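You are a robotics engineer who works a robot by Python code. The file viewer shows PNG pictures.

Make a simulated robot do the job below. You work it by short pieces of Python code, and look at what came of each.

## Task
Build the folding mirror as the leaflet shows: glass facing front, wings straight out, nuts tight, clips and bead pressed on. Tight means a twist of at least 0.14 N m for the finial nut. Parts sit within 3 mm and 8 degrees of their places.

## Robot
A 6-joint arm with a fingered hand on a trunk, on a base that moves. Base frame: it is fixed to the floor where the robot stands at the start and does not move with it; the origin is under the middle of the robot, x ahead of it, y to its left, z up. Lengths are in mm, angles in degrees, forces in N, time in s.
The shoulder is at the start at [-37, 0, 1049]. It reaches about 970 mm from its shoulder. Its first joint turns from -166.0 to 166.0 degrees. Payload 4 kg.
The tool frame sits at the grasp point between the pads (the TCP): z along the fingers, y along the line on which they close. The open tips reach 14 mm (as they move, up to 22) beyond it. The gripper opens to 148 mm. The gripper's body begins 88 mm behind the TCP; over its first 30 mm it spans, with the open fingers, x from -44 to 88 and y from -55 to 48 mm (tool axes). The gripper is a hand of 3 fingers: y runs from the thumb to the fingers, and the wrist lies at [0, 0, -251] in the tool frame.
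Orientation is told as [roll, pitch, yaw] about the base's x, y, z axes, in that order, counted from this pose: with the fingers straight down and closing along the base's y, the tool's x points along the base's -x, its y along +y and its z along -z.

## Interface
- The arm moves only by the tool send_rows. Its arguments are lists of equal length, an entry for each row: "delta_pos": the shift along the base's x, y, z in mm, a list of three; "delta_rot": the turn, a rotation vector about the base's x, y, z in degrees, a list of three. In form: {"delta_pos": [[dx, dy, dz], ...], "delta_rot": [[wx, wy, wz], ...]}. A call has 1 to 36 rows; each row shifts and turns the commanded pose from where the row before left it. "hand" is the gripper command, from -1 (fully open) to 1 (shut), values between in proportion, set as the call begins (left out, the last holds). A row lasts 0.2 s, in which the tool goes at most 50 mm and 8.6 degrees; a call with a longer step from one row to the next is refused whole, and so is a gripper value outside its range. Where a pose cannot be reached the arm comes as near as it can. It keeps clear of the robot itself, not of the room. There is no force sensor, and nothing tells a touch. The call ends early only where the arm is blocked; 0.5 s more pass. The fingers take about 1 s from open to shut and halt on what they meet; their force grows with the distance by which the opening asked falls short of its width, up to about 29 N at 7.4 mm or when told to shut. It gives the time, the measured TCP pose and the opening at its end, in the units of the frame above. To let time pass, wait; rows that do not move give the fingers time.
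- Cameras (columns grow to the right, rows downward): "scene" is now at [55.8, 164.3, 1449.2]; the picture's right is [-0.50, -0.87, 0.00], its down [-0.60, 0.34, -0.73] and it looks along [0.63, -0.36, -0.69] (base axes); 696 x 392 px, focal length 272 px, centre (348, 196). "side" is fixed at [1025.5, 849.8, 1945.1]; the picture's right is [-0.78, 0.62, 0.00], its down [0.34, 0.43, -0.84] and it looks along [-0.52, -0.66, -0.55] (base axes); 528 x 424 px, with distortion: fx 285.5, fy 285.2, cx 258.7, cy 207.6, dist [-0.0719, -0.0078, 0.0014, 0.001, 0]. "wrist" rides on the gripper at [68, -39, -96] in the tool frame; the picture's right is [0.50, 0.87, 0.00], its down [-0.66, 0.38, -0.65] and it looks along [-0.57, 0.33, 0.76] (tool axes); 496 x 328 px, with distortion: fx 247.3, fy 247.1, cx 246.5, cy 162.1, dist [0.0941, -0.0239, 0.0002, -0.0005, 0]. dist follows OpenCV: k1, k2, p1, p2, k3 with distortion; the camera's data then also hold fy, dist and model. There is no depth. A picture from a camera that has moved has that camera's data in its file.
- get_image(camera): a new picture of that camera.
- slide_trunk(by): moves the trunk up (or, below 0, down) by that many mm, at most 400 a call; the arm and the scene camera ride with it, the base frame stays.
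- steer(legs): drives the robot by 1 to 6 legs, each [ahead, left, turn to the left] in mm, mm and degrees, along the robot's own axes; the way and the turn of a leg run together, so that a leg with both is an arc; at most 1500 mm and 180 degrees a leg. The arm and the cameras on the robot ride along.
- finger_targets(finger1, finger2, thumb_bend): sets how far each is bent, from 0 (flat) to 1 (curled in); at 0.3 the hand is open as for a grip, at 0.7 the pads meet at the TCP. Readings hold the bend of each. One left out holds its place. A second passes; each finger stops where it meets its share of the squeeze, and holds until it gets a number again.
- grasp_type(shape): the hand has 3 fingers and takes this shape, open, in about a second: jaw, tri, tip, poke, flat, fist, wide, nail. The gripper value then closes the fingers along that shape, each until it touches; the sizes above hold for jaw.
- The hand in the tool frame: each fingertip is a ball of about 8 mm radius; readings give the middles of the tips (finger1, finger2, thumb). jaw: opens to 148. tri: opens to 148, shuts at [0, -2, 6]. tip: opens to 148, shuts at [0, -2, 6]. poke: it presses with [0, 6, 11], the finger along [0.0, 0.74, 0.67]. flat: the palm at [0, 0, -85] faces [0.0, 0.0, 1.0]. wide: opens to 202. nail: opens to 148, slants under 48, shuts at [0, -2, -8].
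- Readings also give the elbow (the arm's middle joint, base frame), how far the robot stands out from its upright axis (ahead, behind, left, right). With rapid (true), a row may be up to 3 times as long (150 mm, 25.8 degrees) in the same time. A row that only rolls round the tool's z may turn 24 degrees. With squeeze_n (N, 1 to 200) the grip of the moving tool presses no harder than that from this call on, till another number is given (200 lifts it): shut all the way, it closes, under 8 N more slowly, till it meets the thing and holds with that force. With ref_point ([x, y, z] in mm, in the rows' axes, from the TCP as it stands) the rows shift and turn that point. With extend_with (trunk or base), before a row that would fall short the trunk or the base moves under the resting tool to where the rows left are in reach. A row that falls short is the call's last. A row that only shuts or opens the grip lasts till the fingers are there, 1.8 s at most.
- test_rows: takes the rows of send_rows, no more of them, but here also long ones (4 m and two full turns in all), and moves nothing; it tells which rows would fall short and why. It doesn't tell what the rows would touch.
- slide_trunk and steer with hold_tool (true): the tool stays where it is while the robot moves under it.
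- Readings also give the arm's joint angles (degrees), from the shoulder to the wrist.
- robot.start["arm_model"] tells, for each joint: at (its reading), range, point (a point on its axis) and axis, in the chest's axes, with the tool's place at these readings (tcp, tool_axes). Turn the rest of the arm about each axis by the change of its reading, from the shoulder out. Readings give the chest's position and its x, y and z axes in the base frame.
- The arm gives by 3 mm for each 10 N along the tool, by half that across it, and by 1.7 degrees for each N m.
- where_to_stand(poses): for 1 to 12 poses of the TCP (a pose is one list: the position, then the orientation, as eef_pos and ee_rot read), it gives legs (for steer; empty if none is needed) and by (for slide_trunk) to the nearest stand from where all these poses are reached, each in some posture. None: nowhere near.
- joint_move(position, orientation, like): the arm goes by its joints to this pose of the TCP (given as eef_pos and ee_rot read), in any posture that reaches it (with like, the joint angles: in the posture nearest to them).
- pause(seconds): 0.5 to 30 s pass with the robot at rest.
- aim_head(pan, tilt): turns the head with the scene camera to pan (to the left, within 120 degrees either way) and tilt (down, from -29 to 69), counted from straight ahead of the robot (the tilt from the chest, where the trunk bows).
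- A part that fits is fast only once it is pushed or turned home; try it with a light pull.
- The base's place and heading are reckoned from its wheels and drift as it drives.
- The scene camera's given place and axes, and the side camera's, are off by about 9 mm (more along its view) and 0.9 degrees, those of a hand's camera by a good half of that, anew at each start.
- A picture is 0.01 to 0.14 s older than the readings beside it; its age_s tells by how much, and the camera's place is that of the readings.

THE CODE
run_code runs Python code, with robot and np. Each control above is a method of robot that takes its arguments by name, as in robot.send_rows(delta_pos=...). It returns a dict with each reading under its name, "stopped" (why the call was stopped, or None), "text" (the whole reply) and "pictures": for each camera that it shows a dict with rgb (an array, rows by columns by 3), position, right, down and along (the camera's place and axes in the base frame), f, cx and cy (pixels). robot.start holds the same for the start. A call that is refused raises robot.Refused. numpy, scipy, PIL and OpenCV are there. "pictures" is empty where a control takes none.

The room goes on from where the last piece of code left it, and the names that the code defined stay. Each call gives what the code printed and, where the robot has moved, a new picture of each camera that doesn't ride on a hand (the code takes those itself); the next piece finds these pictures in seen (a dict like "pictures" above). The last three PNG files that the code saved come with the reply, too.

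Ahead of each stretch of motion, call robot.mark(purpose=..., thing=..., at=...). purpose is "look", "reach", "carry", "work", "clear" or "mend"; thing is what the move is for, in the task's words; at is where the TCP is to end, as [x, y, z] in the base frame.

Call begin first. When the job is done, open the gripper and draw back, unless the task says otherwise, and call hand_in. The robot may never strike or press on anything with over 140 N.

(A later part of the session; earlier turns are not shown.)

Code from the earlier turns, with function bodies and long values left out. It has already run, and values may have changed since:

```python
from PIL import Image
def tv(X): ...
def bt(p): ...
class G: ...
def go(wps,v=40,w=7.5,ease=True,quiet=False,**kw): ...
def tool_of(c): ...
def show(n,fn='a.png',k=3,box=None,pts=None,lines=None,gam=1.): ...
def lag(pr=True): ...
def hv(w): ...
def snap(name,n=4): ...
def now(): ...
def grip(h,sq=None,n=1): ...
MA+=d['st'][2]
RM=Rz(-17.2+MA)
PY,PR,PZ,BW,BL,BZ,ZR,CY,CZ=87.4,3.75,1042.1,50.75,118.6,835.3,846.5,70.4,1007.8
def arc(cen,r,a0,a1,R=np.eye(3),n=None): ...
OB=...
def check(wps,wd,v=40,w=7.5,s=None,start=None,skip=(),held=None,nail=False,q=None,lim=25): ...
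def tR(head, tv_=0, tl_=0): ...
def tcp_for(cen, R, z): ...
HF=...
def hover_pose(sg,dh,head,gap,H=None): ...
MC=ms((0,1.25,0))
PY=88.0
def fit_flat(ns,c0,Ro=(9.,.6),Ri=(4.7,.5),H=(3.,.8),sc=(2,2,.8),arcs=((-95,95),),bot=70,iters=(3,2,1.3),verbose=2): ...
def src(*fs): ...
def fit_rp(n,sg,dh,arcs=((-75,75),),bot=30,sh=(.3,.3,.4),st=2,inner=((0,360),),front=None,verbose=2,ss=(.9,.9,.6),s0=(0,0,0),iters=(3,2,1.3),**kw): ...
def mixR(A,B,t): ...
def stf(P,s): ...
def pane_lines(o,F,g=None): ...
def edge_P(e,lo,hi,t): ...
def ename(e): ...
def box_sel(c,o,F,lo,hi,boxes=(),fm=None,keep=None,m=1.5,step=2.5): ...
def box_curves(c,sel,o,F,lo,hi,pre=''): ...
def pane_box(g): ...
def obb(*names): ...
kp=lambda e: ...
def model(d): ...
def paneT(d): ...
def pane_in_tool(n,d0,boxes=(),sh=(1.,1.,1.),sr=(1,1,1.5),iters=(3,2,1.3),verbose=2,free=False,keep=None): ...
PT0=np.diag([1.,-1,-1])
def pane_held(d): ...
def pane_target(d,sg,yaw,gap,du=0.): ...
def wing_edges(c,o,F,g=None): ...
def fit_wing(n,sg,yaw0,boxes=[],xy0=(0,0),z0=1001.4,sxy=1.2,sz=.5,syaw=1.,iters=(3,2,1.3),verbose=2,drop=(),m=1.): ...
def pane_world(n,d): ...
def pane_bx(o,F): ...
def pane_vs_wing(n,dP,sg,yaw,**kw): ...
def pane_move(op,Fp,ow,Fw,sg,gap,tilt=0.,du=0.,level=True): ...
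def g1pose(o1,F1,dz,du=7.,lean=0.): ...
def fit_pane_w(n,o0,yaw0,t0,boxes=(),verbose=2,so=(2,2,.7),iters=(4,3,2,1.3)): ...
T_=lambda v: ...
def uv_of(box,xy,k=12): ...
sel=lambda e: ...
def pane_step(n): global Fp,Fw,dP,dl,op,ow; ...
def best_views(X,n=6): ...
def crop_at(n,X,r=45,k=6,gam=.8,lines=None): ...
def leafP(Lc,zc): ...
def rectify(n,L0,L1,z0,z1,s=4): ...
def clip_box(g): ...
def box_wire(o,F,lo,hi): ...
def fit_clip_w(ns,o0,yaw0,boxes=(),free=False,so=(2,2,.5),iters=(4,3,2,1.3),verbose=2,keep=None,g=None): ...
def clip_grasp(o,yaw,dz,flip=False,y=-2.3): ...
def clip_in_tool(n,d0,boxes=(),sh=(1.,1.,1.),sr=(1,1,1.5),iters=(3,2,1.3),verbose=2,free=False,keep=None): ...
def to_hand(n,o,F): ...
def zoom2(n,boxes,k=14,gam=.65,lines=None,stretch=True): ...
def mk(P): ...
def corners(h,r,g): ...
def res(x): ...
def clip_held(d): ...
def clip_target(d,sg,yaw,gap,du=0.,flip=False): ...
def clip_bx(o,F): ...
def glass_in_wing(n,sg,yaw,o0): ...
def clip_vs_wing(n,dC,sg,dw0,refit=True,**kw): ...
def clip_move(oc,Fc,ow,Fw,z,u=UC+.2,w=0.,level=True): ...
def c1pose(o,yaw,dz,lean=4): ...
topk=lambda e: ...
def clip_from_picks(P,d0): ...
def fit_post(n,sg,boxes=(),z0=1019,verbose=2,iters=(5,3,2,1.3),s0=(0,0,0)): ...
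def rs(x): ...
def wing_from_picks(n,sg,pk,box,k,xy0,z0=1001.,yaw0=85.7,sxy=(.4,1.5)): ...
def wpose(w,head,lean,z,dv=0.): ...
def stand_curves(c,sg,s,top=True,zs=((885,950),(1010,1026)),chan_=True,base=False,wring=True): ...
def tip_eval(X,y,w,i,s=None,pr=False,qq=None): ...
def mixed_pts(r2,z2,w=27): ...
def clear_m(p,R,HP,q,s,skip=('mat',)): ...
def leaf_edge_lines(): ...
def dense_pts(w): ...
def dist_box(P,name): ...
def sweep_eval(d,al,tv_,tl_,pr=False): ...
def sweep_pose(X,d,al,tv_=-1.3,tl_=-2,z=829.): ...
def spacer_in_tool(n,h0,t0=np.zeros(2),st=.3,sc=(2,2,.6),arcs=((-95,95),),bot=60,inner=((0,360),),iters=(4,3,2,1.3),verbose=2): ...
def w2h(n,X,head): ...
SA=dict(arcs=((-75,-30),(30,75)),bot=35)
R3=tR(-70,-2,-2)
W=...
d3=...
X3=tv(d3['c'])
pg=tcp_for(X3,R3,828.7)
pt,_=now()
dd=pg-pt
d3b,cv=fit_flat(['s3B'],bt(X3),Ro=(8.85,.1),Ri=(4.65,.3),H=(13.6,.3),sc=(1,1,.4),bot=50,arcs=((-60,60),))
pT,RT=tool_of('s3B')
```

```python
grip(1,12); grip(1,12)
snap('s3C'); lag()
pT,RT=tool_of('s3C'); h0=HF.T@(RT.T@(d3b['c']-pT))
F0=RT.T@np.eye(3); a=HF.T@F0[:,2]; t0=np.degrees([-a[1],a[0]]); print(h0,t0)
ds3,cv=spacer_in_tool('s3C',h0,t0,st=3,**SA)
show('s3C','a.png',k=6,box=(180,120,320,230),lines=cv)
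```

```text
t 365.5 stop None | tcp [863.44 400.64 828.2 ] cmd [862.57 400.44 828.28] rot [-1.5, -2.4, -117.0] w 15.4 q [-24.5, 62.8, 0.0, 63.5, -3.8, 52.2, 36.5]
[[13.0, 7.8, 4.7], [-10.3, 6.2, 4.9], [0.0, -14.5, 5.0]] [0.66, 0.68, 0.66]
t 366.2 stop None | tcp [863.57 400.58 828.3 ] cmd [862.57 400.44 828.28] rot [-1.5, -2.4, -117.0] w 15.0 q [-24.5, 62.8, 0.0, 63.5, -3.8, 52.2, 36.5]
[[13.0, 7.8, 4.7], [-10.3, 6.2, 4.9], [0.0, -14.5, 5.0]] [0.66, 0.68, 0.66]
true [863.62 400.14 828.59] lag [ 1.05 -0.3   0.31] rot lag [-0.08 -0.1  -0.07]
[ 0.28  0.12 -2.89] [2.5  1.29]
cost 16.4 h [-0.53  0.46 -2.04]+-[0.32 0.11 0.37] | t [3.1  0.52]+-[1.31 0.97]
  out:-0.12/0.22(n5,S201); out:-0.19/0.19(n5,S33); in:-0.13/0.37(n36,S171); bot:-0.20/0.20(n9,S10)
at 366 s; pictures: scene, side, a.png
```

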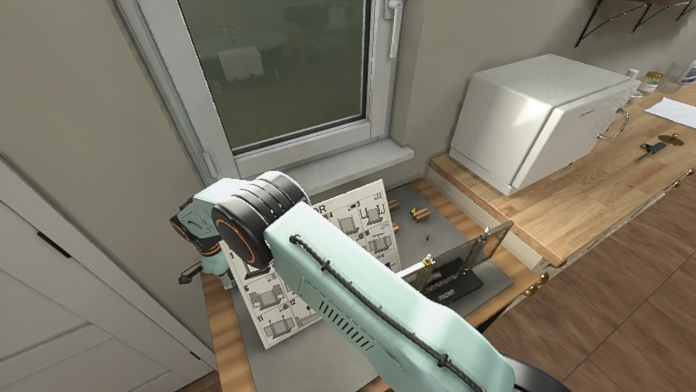

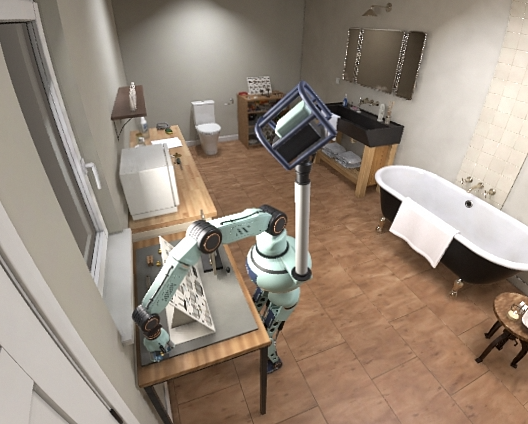

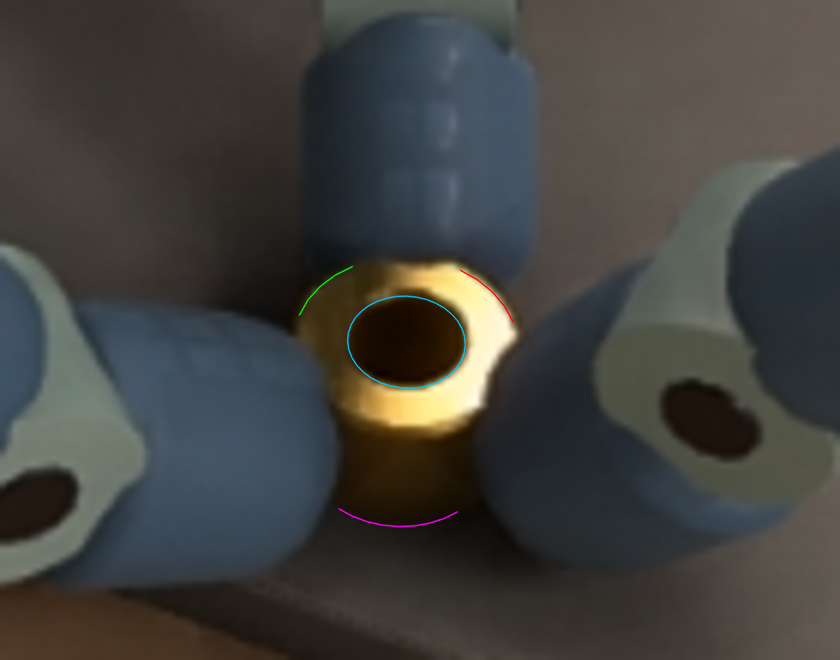

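```python
dsp=dict(h=HF@np.array([-.35,.42,-2.3]),t=np.array([2.8,.8]),Ro=8.85,Ri=4.65,H=13.6)
ph,Rh=hover_pose(-1,dsp,MA,16); ph=ph+RM@[0,-.8,0]; print(tv(ph))
OB.pop('sp3',None)
W=[(G.p+[0,0,25],None,14),(G.p+T_((3,1,60)),None,25),(bt((882,402,960)),R3,35),(bt((884,402,1045)),R3,35),(bt((862,395,1115)),R3),(bt((790,320,1142)),mixR(R3,Rh,.15)),(bt((620,-20,1135)),mixR(R3,Rh,.75)),(ph+T_((12,25,32)),Rh,35),(ph+[0,0,12],Rh,18),(ph,Rh,10)]
held=np.array([[0,0,10,10.]])
check(W,15,skip=('mat',),held=held,lim=30)
robot.mark(purpose='carry',thing='spacer',at=(ph-[0,0,38]).tolist())
go(W,v=45)
snap('s3D'); lag()
d,off,cv=fit_rp('s3D',-1,dsp,st=1,s0=(0,-.8,-.6),zs=((885,950),(1011,1026)),wring=False,**SA)
show('s3D','a.png',k=5,box=(170,110,330,290),lines=cv)
```

```text
[ 537.88 -191.66 1074.02]
   post-1:11.9 held@[538.0, -192.0, 1074.0]; leaf:15.4 forearm@[863.0, 400.0, 828.0]; sill:24.8 body-100@[865.0, 401.0, 883.0]
   q end [  53.   10.    0.  118.    3.   47. -111.]
t 372.7 stop None | tcp [ 537.25 -191.81 1073.2 ] cmd [ 537.88 -191.66 1074.02] rot [-2.0, -2.1, -51.7] w 14.6 q [53.4, 10.1, 0.0, 117.7, 3.5, 46.9, -111.2]
true [ 537.84 -192.13 1073.26] lag [-0.04 -0.46 -0.76] rot lag [ 0.06 -0.08 -0.26]
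cost 39.8 h [0.79 0.32 2.27]+-[0.17 0.12 0.24] | t [2.38 1.05]+-[0.83 0.68] | s [ 0.77 -0.51 -0.72]+-[0.26 0.07 0.53]
  out:-0.05/0.18(n5,S142); out:0.03/0.14(n5,S175); in:-0.18/0.32(n32,S184); bot:-0.06/0.07(n9,S77); ptop:0.26/0.94(n12,S60); sil:-0.26/0.26(n14,S34); sil:0.28/0.28(n14,S10); sil:-0.15/0.18(n12,S72); sil:0.22/0.22(n14,S50); chf:-0.05/0.05(n4,S172); chb:0.06/0.08(n4,S126)
OFF [-0.99 -0.58 15.98] axis lean [0.18 0.35]
at 373 s; pictures: scene, side, a.png
```

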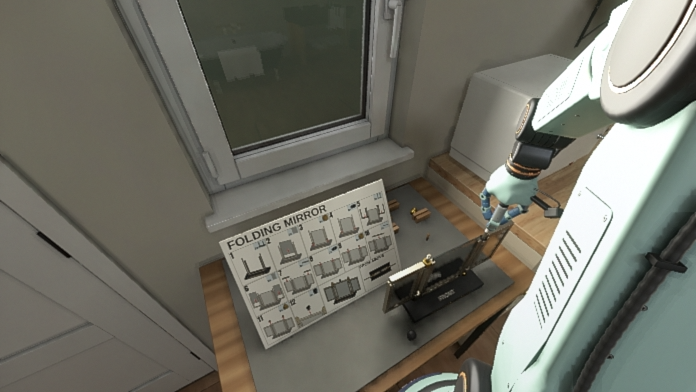

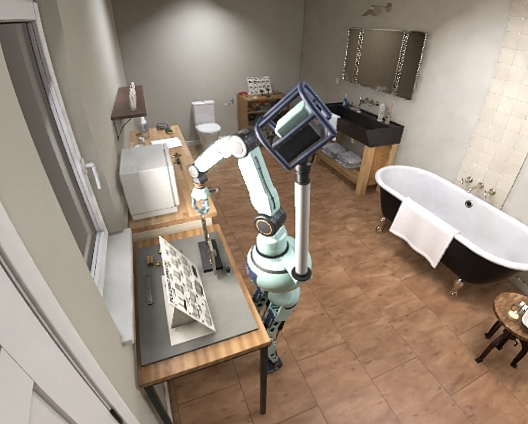

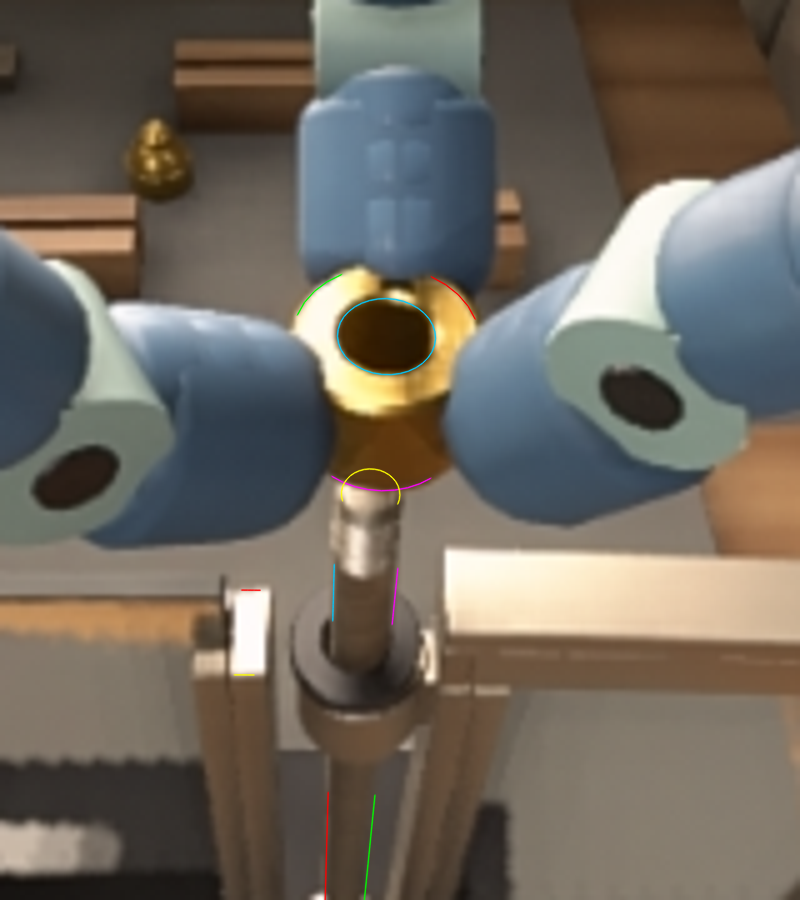

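```python
d,off,cv=fit_rp('s3D',-1,dsp,st=1,s0=(0,-.8,-.6),zs=((885,950),(1011,1026)),wring=False,top=False,**SA)
mv=RM@np.array([-off[0]*.9,-off[1],-(off[2]-2.5)])
go([(G.p+mv*[1,1,.6],None),(G.p+mv,None)],v=7)
snap('s3E'); lag()
d,off,cv=fit_rp('s3E',-1,dsp,st=1,s0=(0.3,-.6,-.6),zs=((885,950),(1011,1022)),wring=False,top=False,**SA)
show('s3E','a.png',k=5,box=(170,110,330,290),lines=cv)
```

```text
cost 26.9 h [0.79 0.32 2.27]+-[0.17 0.12 0.24] | t [2.38 1.05]+-[0.83 0.68] | s [ 0.75 -0.49 -0.65]+-[0.27 0.07 0.54]
  out:-0.05/0.18(n5,S142); out:0.02/0.14(n5,S175); in:-0.18/0.32(n32,S184); bot:-0.06/0.07(n9,S77); sil:-0.26/0.26(n14,S34); sil:0.25/0.25(n14,S10); sil:-0.17/0.20(n12,S72); sil:0.19/0.19(n14,S50); chf:-0.05/0.05(n4,S172); chb:0.04/0.08(n4,S125)
OFF [-0.96 -0.6  15.91] axis lean [0.18 0.35]
t 373.6 stop None | tcp [ 538.76 -191.97 1059.7 ] cmd [ 538.79 -191.13 1060.62] rot [-2.0, -2.1, -51.7] w 15.2 q [53.0, 11.3, 0.0, 118.5, 3.6, 44.8, -110.9]
true [ 538.84 -192.11 1059.93] lag [ 0.05 -0.98 -0.69] rot lag [ 0.03 -0.03 -0.22]
cost 34.1 h [0.65 0.25 2.19]+-[0.17 0.13 0.24] | t [2.07 1.24]+-[0.83 0.7 ] | s [-0.06 -1.09 -1.19]+-[0.28 0.07 0.53]
  out:-0.26/0.30(n5,S132); out:0.05/0.12(n5,S169); in:0.14/0.34(n32,S171); bot:-0.10/0.10(n7,S92); sil:-0.46/0.46(n14,S34); sil:0.38/0.38(n14,S11); sil:-0.07/0.11(n14,S56); sil:0.14/0.14(n14,S47); chf:0.12/0.12(n4,S166); chb:-0.18/0.18(n4,S152)
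OFF [ 0.86 -0.13  3.2 ] axis lean [0.42 0.69]
at 374 s; pictures: scene, side, a.png
```

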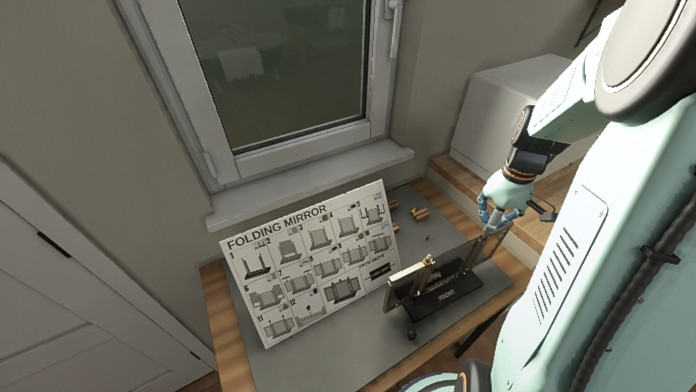

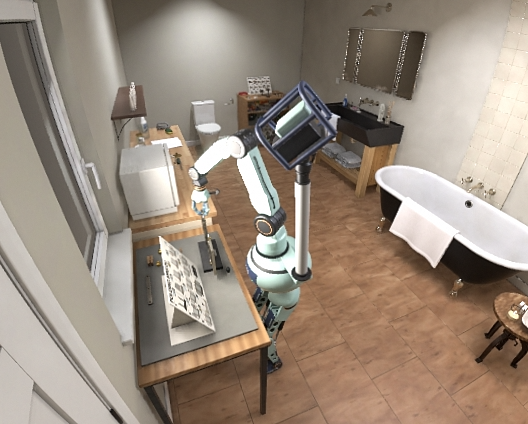

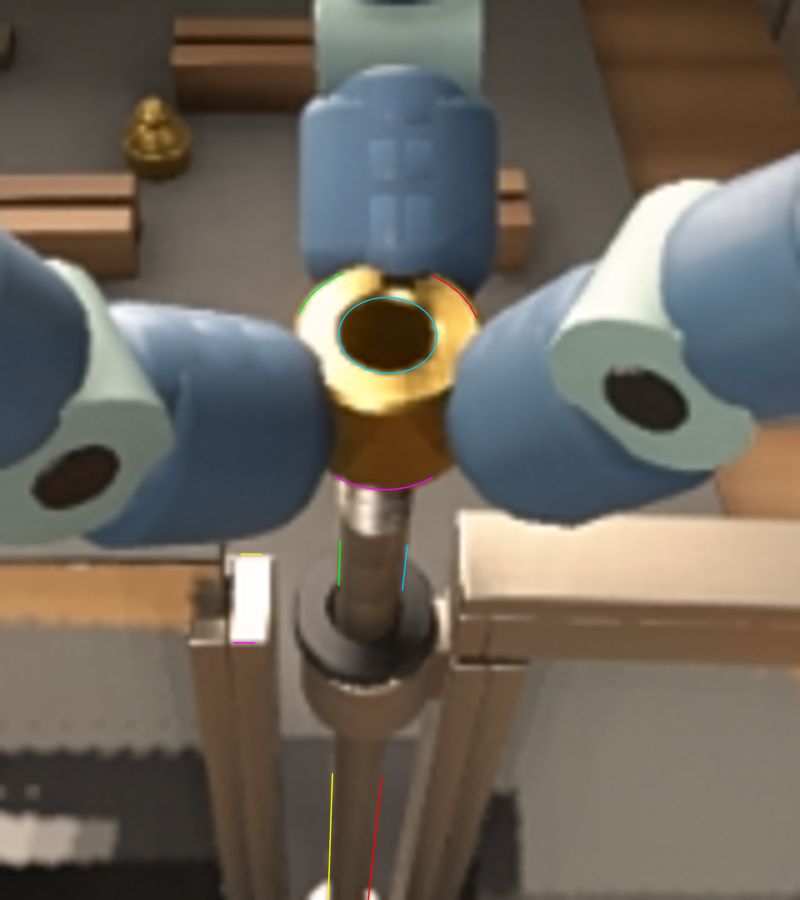

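```python
go([(G.p+RM@[-.5,.1,-2],None),(G.p+RM@[-.5,.1,-10.5],None)],v=3.5)
snap('s3F'); lag()
d,off,cv=fit_rp('s3F',-1,dsp,st=1,s0=(0.3,-.8,-.8),zs=((885,950),),wring=False,top=False,**SA)
show('s3F','a.png',k=5,box=(170,110,330,290),lines=cv)
```

```text
t 374.8 stop None | tcp [ 539.16 -191.22 1049.4 ] cmd [ 538.3  -190.99 1050.12] rot [-2.0, -2.1, -51.7] w 15.2 q [52.8, 12.1, 0.0, 119.3, 3.7, 43.3, -110.9]
true [ 539.48 -191.55 1050.46] lag [ 1.19 -0.56  0.35] rot lag [ 0.03 -0.01 -0.22]
cost 26.4 h [0.64 0.24 2.18]+-[0.17 0.13 0.24] | t [2.04 1.26]+-[0.84 0.71] | s [ 0.42 -1.61 -0.93]+-[0.3  0.13 0.57]
  out:-0.34/0.34(n5,S123); out:0.04/0.11(n5,S162); in:0.11/0.39(n33,S168); bot:-0.12/0.12(n9,S45); sil:-0.44/0.44(n14,S21); sil:0.31/0.34(n14,S9); chf:0.02/0.07(n4,S182)
OFF [ 0.98  0.99 -6.52] axis lean [0.46 0.73]
at 375 s; pictures: scene, side, a.png
```

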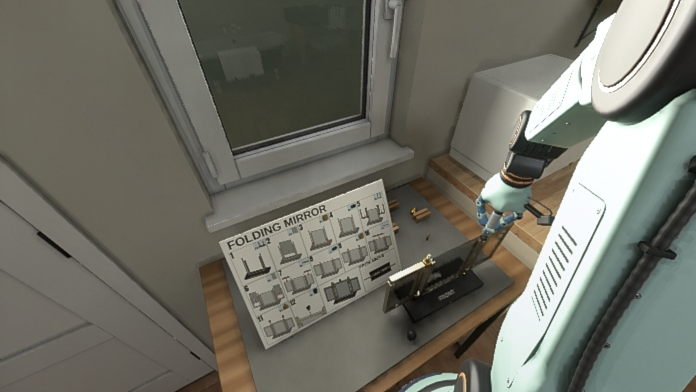

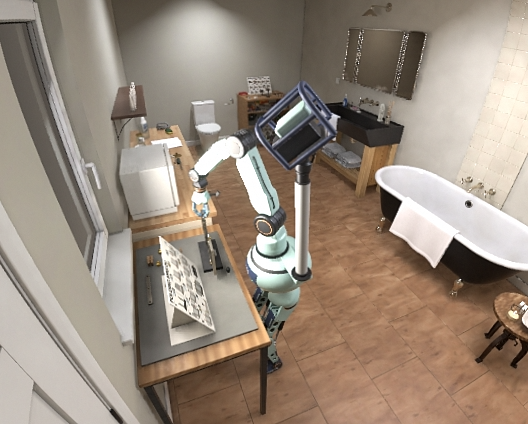

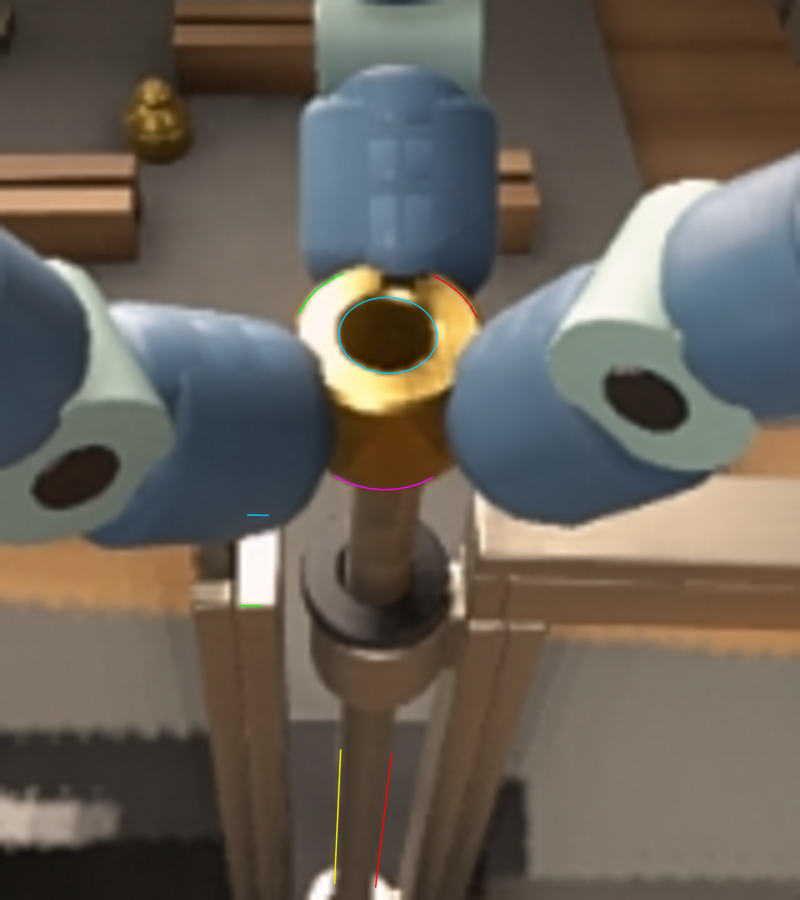

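```python
go([(G.p+RM@[-.5,-.5,-4],None),(G.p+RM@[-.5,-.5,-14.3],None)],v=5)
snap('s3G'); lag()
robot.mark(purpose='clear',thing='spacer',at=G.p.tolist())
grip(hv(34),12)
snap('s3H'); lag()
show('s3G','a.png',k=4,box=(150,100,350,290)); show('s3H','b.png',k=4,box=(150,100,350,290))
```

```text
t 376.1 stop None | tcp [ 538.58 -191.4  1035.8 ] cmd [ 537.76 -191.45 1035.82] rot [-2.0, -2.1, -51.7] w 15.1 q [52.8, 13.6, 0.0, 120.1, 3.8, 40.9, -111.1]
true [ 538.86 -191.71 1036.43] lag [ 1.1  -0.26  0.61] rot lag [ 0.02 -0.03 -0.23]
t 377.3 stop None | tcp [ 538.49 -191.43 1036.  ] cmd [ 537.76 -191.45 1035.82] rot [-2.0, -2.1, -51.7] w 35.8 q [52.8, 13.6, 0.0, 120.1, 3.8, 40.9, -111.1]
[[21.6, 12.2, 4.4], [-21.6, 11.6, 6.1], [0.1, -24.5, 6.3]] [0.61, 0.61, 0.6]
true [ 538.82 -191.73 1036.63] lag [ 1.06 -0.28  0.81] rot lag [ 0.01 -0.03 -0.23]
at 377 s; pictures: scene, side, a.png, b.png
```

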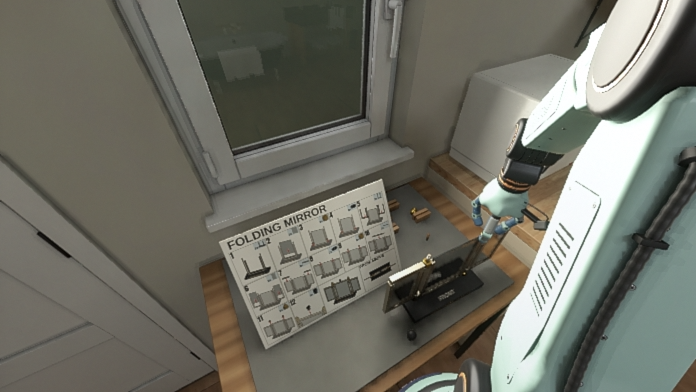

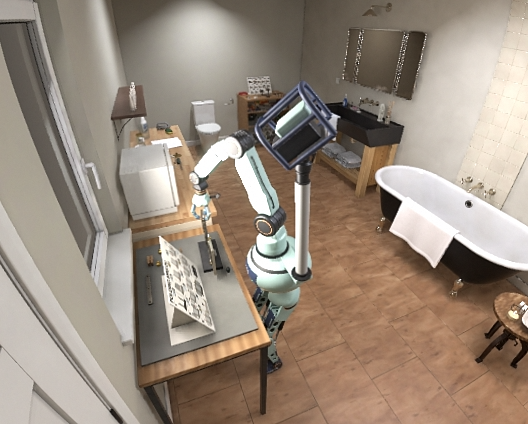

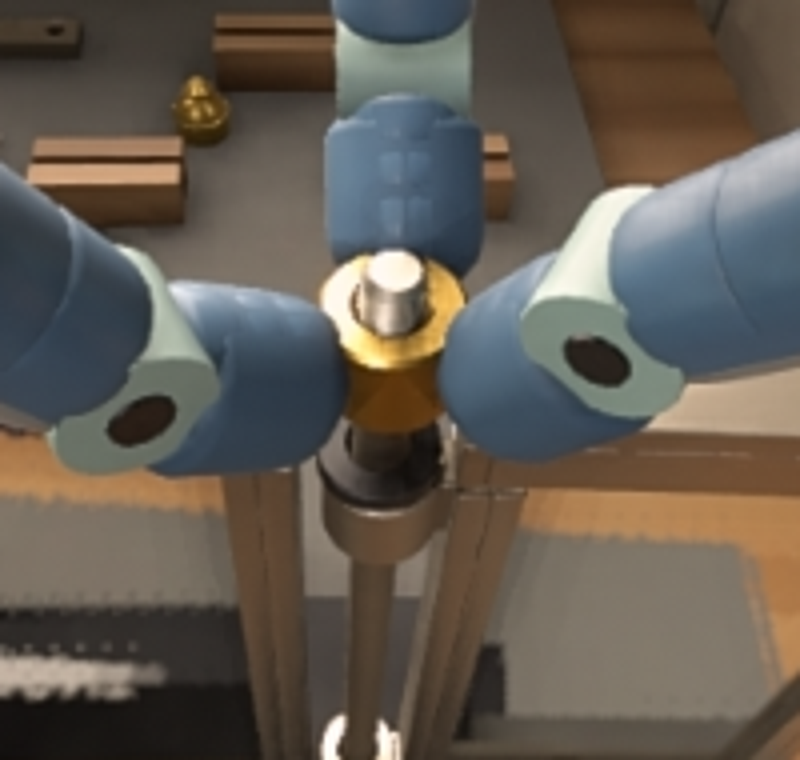

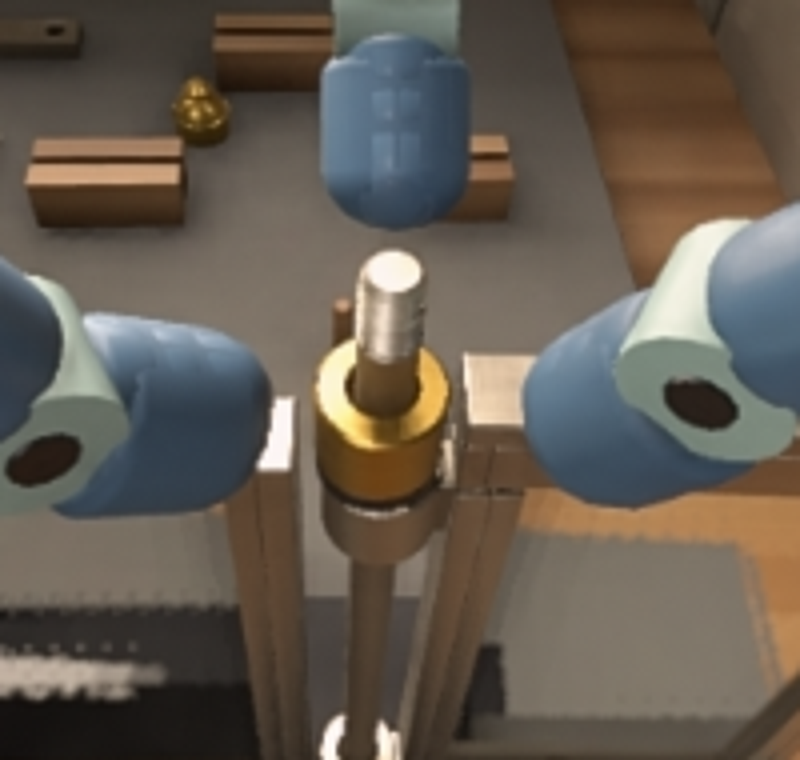

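```python
for nm,X in dict(s10=leafP(20,930),s11=leafP(330,860),s12=leafP(250,860),fin=leafP(130,860)).items(): print(nm,best_views(X,4))
for L_ in (-65,26,114): print(L_,best_views(bt((890,L_,820)),8))
print('fin1',best_views(bt((825,-134,825)),8)); print('fin2',best_views(bt((805,-234,825)),8)); print('bead',best_views(bt((481,44,825)),8))
def two(ns,X,r=60,k=5): return np.hstack([crop_at(n,X,r,k,gam=.75) for n in ns])
show('w4A','a.png',2,gam=.75); show('w4I','b.png',2,gam=.75); show('w4J','c.png',2,gam=.75)
```

```text
s10 [(261, 'leaf2', 0), (287, 'w2H', 3), (289, 'w1P', 1), (292, 's2J', 4)]
s11 [(139, 's2B', 4), (140, 's2C', 4), (149, 'w1G', 1), (154, 's2A', 4)]
s12 [(228, 's2F', 4), (251, 'leaf1', 0), (299, 'wlC', 3), (299, 'wlD', 3)]
fin [(255, 'leaf2', 0), (277, 'leaf1', 0), (284, 'g1I', 3), (288, 'g1H', 3)]
-65 [(90, 'w4K', 4), (95, 'w4J', 4), (112, 'w4E', 4), (113, 'w4F', 4), (113, 'w4G', 4), (115, 'w4L', 4), (117, 'w4I', 4), (119, 'w4D', 4)]
26 [(275, 'c1B', 3), (287, 'c1A', 3), (289, 'c1C', 3), (303, 'g1B', 3), (322, 'c1D', 3), (322, 'w3D', 2), (322, 'w3E', 2), (323, 'w3C', 2)]
114 [(257, 'w3B', 2), (305, 'w2B', 3), (312, 'w2A', 3), (314, 'w2D', 3), (367, 'g1B', 3), (379, 's3A', 4), (388, 'g1C', 3), (407, 'g1A', 3)]
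fin1 [(169, 'w4A', 4), (169, 'w4B', 4), (169, 'w4C', 4), (273, 'wrD', 2), (274, 'wrE', 2), (280, 'wrF', 2), (292, 'wrC', 2), (301, 'g2C', 3)]
fin2 [(105, 's4H', 1), (106, 's4G', 1), (109, 's4I', 1), (126, 's4J', 1), (126, 's4K', 1), (210, 'w4K', 4), (224, 'g2B', 3), (240, 'w4A', 4)]
bead [(282, 'g1I', 3), (286, 'g1H', 3), (402, 'wlM', 3), (402, 'wlN', 3), (410, 'g1G', 3), (412, 'wlL', 3), (416, 'g1F', 3), (417, 'g1E', 3)]
at 377 s; pictures: a.png, b.png, c.png
```

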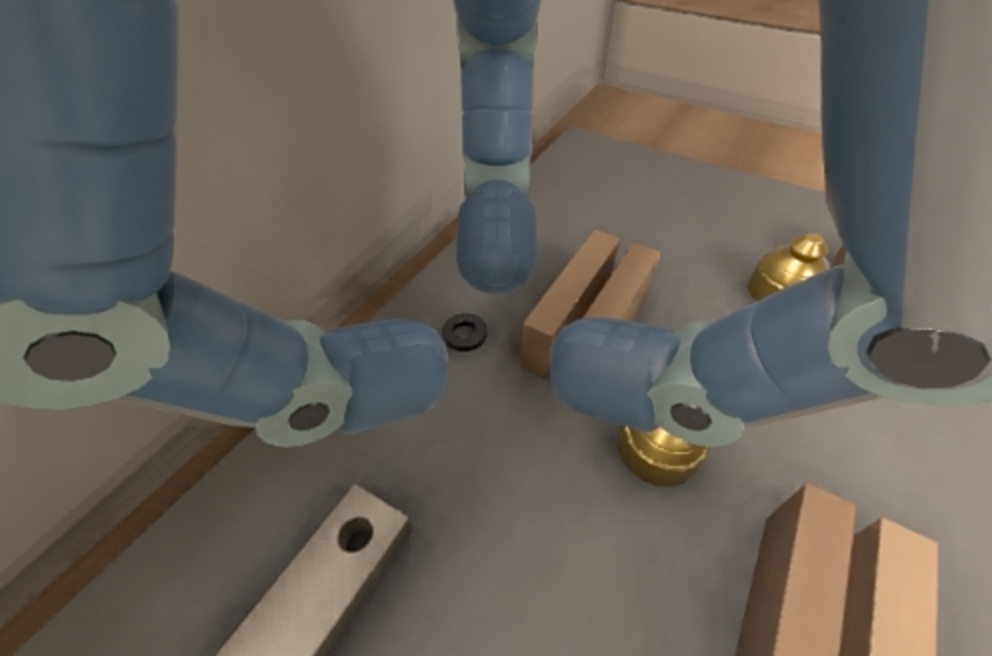

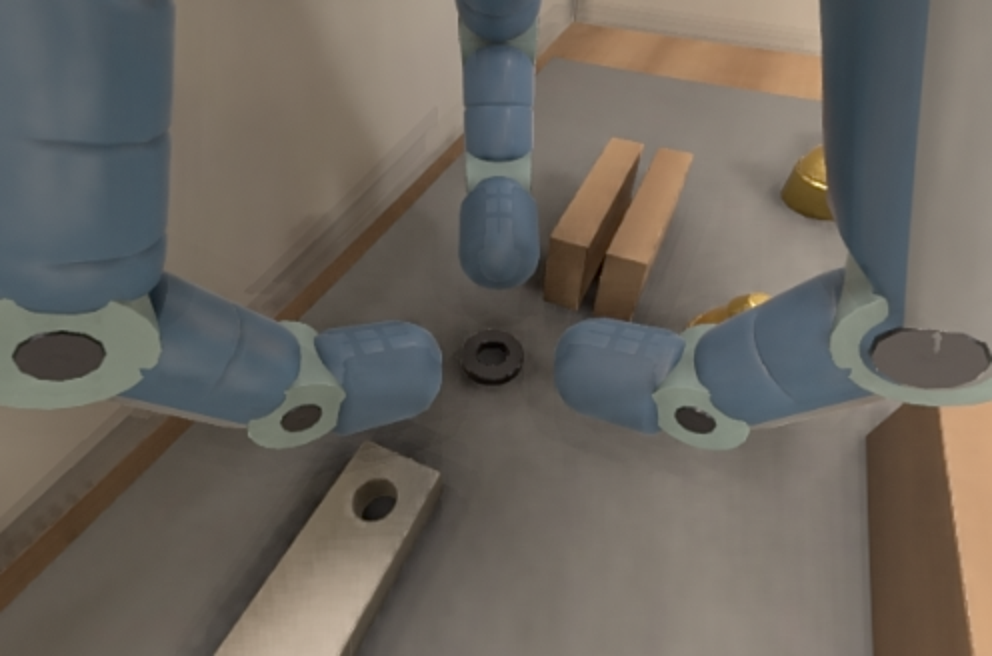

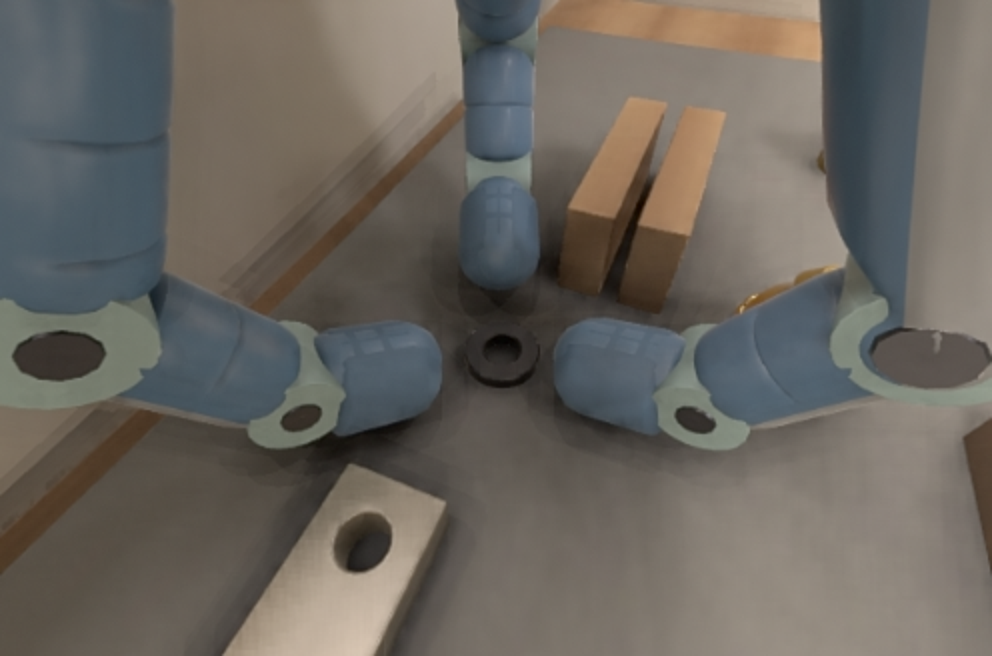

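```python
im=rectify('leaf2',215,-50,815,1000,4); Image.fromarray(im).save('a.png')
im=np.hstack([rectify('s2B',380,285,815,905,8),rectify('s2F',295,200,815,905,8)]); Image.fromarray(im).save('b.png')
im=np.vstack([np.hstack([crop_at(n,bt((890,26,825)),45,6,.7) for n in ns]) for ns in (('c1A','c1B','c1C'),('g1B','w3D','s3A'))]); Image.fromarray(im).save('c.png')
```

```text
at 377 s; pictures: a.png, b.png, c.png
```

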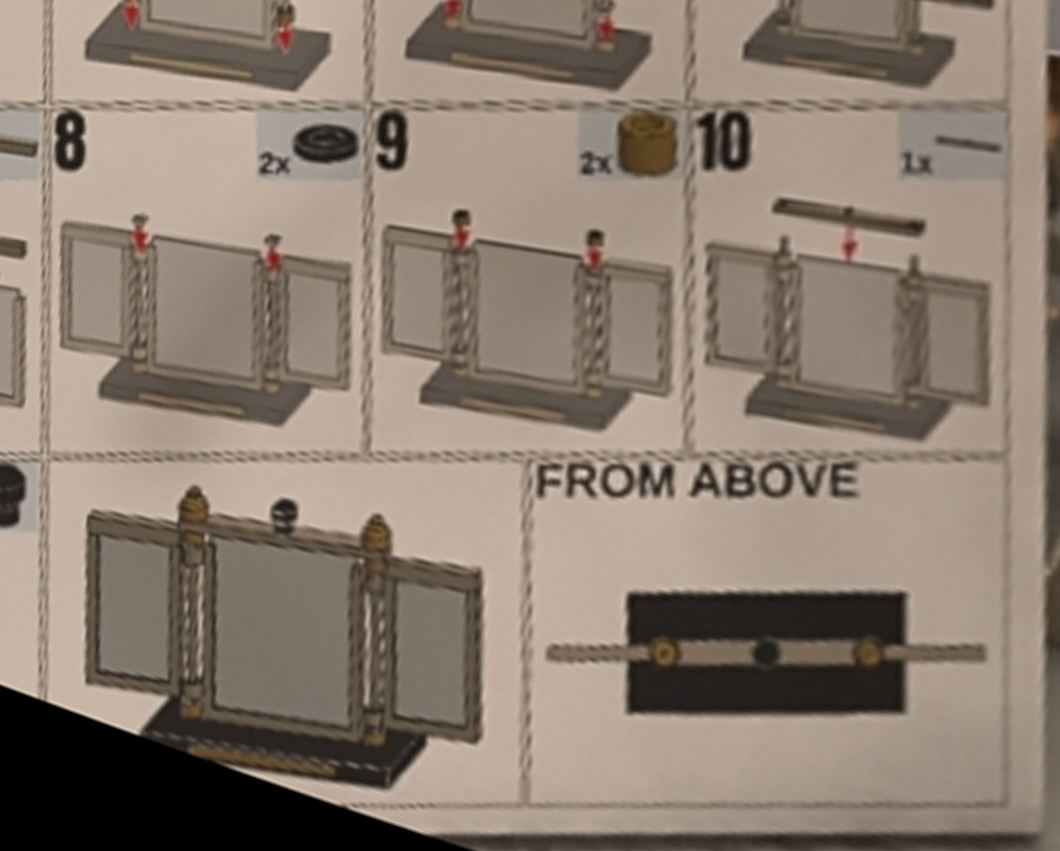

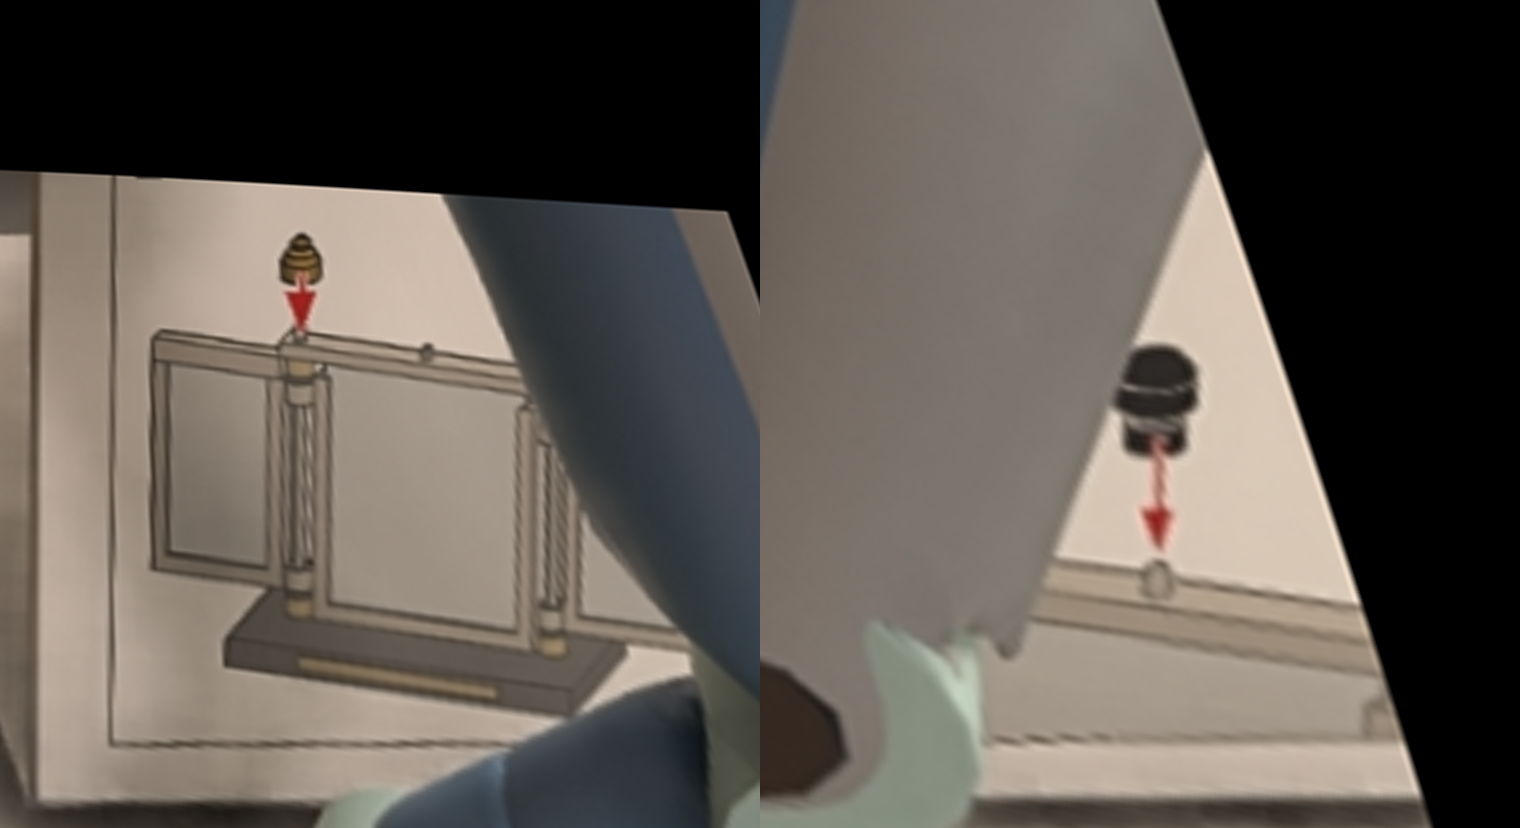

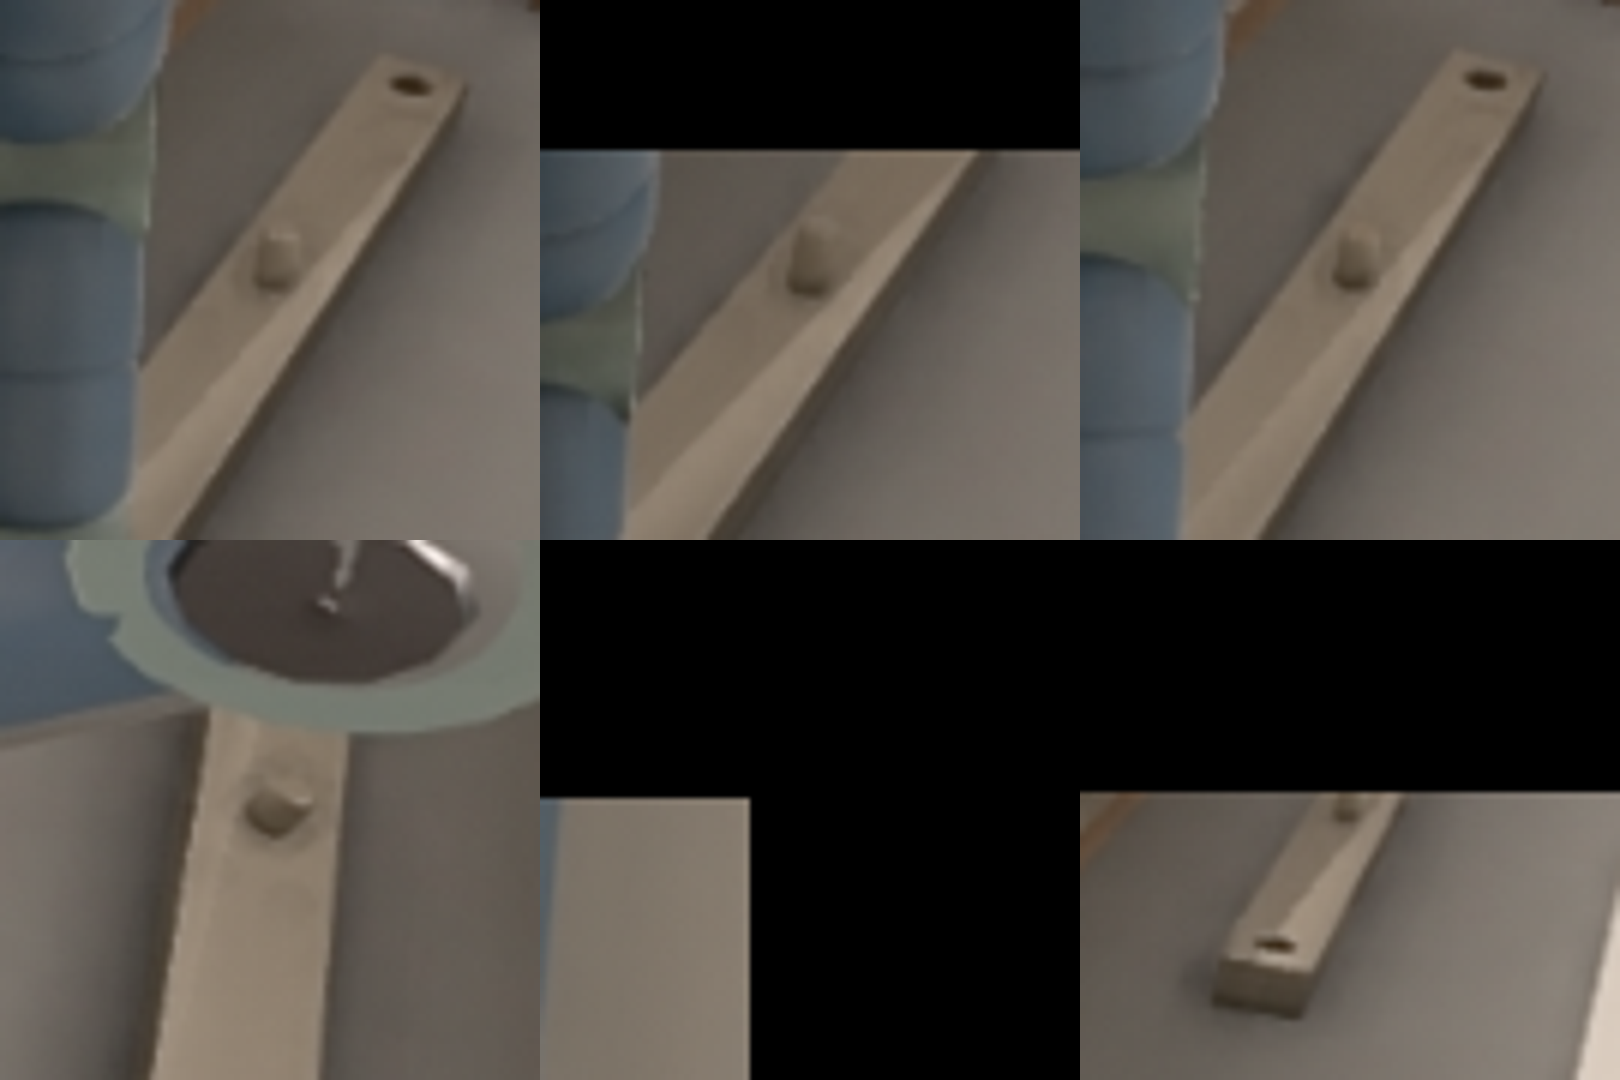

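```python
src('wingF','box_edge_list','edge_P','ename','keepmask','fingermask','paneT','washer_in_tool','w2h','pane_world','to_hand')
print(PT0,PY,CZ,MC,MA)
for n in ('w4I','w4J','w4K','w4L','w4M','s3B','s3C','c1D','c1E','c1F'):
    s=G.pics[n]['s']; p,R=tool_of(n); print(n,tv(p),s['gripper_width'],s['fingertips'],s['bend'])
print([G.nailchain(w) for w in (15,29)])
```

```text
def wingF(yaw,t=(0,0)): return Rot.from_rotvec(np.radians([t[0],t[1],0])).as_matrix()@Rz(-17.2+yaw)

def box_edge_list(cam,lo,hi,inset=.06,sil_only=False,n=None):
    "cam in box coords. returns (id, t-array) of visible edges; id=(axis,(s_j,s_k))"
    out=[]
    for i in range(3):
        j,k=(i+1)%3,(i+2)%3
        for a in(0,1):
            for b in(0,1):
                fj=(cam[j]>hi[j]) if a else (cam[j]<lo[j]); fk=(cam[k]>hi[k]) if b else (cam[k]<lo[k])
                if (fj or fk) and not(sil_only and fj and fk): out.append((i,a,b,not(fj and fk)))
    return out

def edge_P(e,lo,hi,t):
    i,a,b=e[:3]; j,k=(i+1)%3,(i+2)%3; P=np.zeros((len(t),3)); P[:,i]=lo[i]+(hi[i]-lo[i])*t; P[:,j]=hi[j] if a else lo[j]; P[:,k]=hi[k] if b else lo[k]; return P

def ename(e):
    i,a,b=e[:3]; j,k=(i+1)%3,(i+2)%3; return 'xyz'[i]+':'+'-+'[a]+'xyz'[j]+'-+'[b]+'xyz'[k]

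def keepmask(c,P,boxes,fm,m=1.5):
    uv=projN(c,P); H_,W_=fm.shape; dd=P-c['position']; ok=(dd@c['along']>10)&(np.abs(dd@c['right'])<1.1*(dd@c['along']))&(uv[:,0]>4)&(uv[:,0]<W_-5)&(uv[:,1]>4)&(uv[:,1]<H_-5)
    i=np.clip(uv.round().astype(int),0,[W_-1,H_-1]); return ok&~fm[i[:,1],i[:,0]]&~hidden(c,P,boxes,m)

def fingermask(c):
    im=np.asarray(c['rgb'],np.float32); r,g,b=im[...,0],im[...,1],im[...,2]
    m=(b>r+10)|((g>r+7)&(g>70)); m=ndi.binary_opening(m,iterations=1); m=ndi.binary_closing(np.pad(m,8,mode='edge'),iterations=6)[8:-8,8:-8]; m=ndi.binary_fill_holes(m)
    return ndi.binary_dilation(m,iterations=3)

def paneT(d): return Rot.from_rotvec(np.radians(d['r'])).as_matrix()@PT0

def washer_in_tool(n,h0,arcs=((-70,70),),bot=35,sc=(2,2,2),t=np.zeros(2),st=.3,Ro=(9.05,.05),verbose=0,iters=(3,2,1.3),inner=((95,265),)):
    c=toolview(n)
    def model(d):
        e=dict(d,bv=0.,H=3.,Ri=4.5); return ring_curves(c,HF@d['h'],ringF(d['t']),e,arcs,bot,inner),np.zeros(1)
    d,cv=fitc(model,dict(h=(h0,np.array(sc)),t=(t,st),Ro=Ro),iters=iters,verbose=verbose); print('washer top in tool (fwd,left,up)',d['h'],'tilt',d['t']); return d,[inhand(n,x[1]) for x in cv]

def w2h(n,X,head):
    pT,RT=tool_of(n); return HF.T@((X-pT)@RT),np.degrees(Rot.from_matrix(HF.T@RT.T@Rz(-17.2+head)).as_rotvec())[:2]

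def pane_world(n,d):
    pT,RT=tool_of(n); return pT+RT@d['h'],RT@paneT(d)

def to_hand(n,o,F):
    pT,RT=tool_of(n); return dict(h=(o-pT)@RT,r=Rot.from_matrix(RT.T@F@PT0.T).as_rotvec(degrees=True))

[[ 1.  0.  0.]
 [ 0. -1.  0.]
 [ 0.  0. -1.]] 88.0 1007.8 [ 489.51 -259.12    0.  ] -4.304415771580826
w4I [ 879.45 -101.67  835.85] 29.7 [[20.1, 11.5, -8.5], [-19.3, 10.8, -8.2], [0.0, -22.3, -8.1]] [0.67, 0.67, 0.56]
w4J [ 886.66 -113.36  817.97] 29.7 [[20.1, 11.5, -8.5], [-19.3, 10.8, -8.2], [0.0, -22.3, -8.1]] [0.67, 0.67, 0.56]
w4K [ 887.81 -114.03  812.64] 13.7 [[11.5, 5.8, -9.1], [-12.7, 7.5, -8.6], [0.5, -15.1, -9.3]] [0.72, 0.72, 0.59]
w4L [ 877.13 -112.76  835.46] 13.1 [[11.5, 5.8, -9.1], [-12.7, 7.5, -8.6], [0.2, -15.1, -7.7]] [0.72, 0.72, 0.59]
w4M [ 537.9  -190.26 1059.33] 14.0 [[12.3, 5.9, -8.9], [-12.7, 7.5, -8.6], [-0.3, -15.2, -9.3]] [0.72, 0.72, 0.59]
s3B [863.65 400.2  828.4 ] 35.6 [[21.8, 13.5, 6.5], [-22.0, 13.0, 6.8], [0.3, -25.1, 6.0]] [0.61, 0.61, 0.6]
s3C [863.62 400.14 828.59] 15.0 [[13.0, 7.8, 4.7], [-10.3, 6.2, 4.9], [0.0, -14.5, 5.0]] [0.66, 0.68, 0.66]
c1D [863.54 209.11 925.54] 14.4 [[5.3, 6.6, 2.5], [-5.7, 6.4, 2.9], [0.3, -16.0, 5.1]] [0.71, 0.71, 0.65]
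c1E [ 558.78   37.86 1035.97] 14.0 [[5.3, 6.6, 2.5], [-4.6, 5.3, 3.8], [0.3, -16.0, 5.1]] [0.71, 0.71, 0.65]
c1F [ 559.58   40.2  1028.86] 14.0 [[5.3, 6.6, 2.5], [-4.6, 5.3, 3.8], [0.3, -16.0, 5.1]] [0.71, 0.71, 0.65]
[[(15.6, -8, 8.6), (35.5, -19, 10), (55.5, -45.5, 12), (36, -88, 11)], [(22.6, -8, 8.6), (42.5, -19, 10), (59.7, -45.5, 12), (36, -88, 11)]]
at 377 s; pictures: none, as the robot has not moved
```

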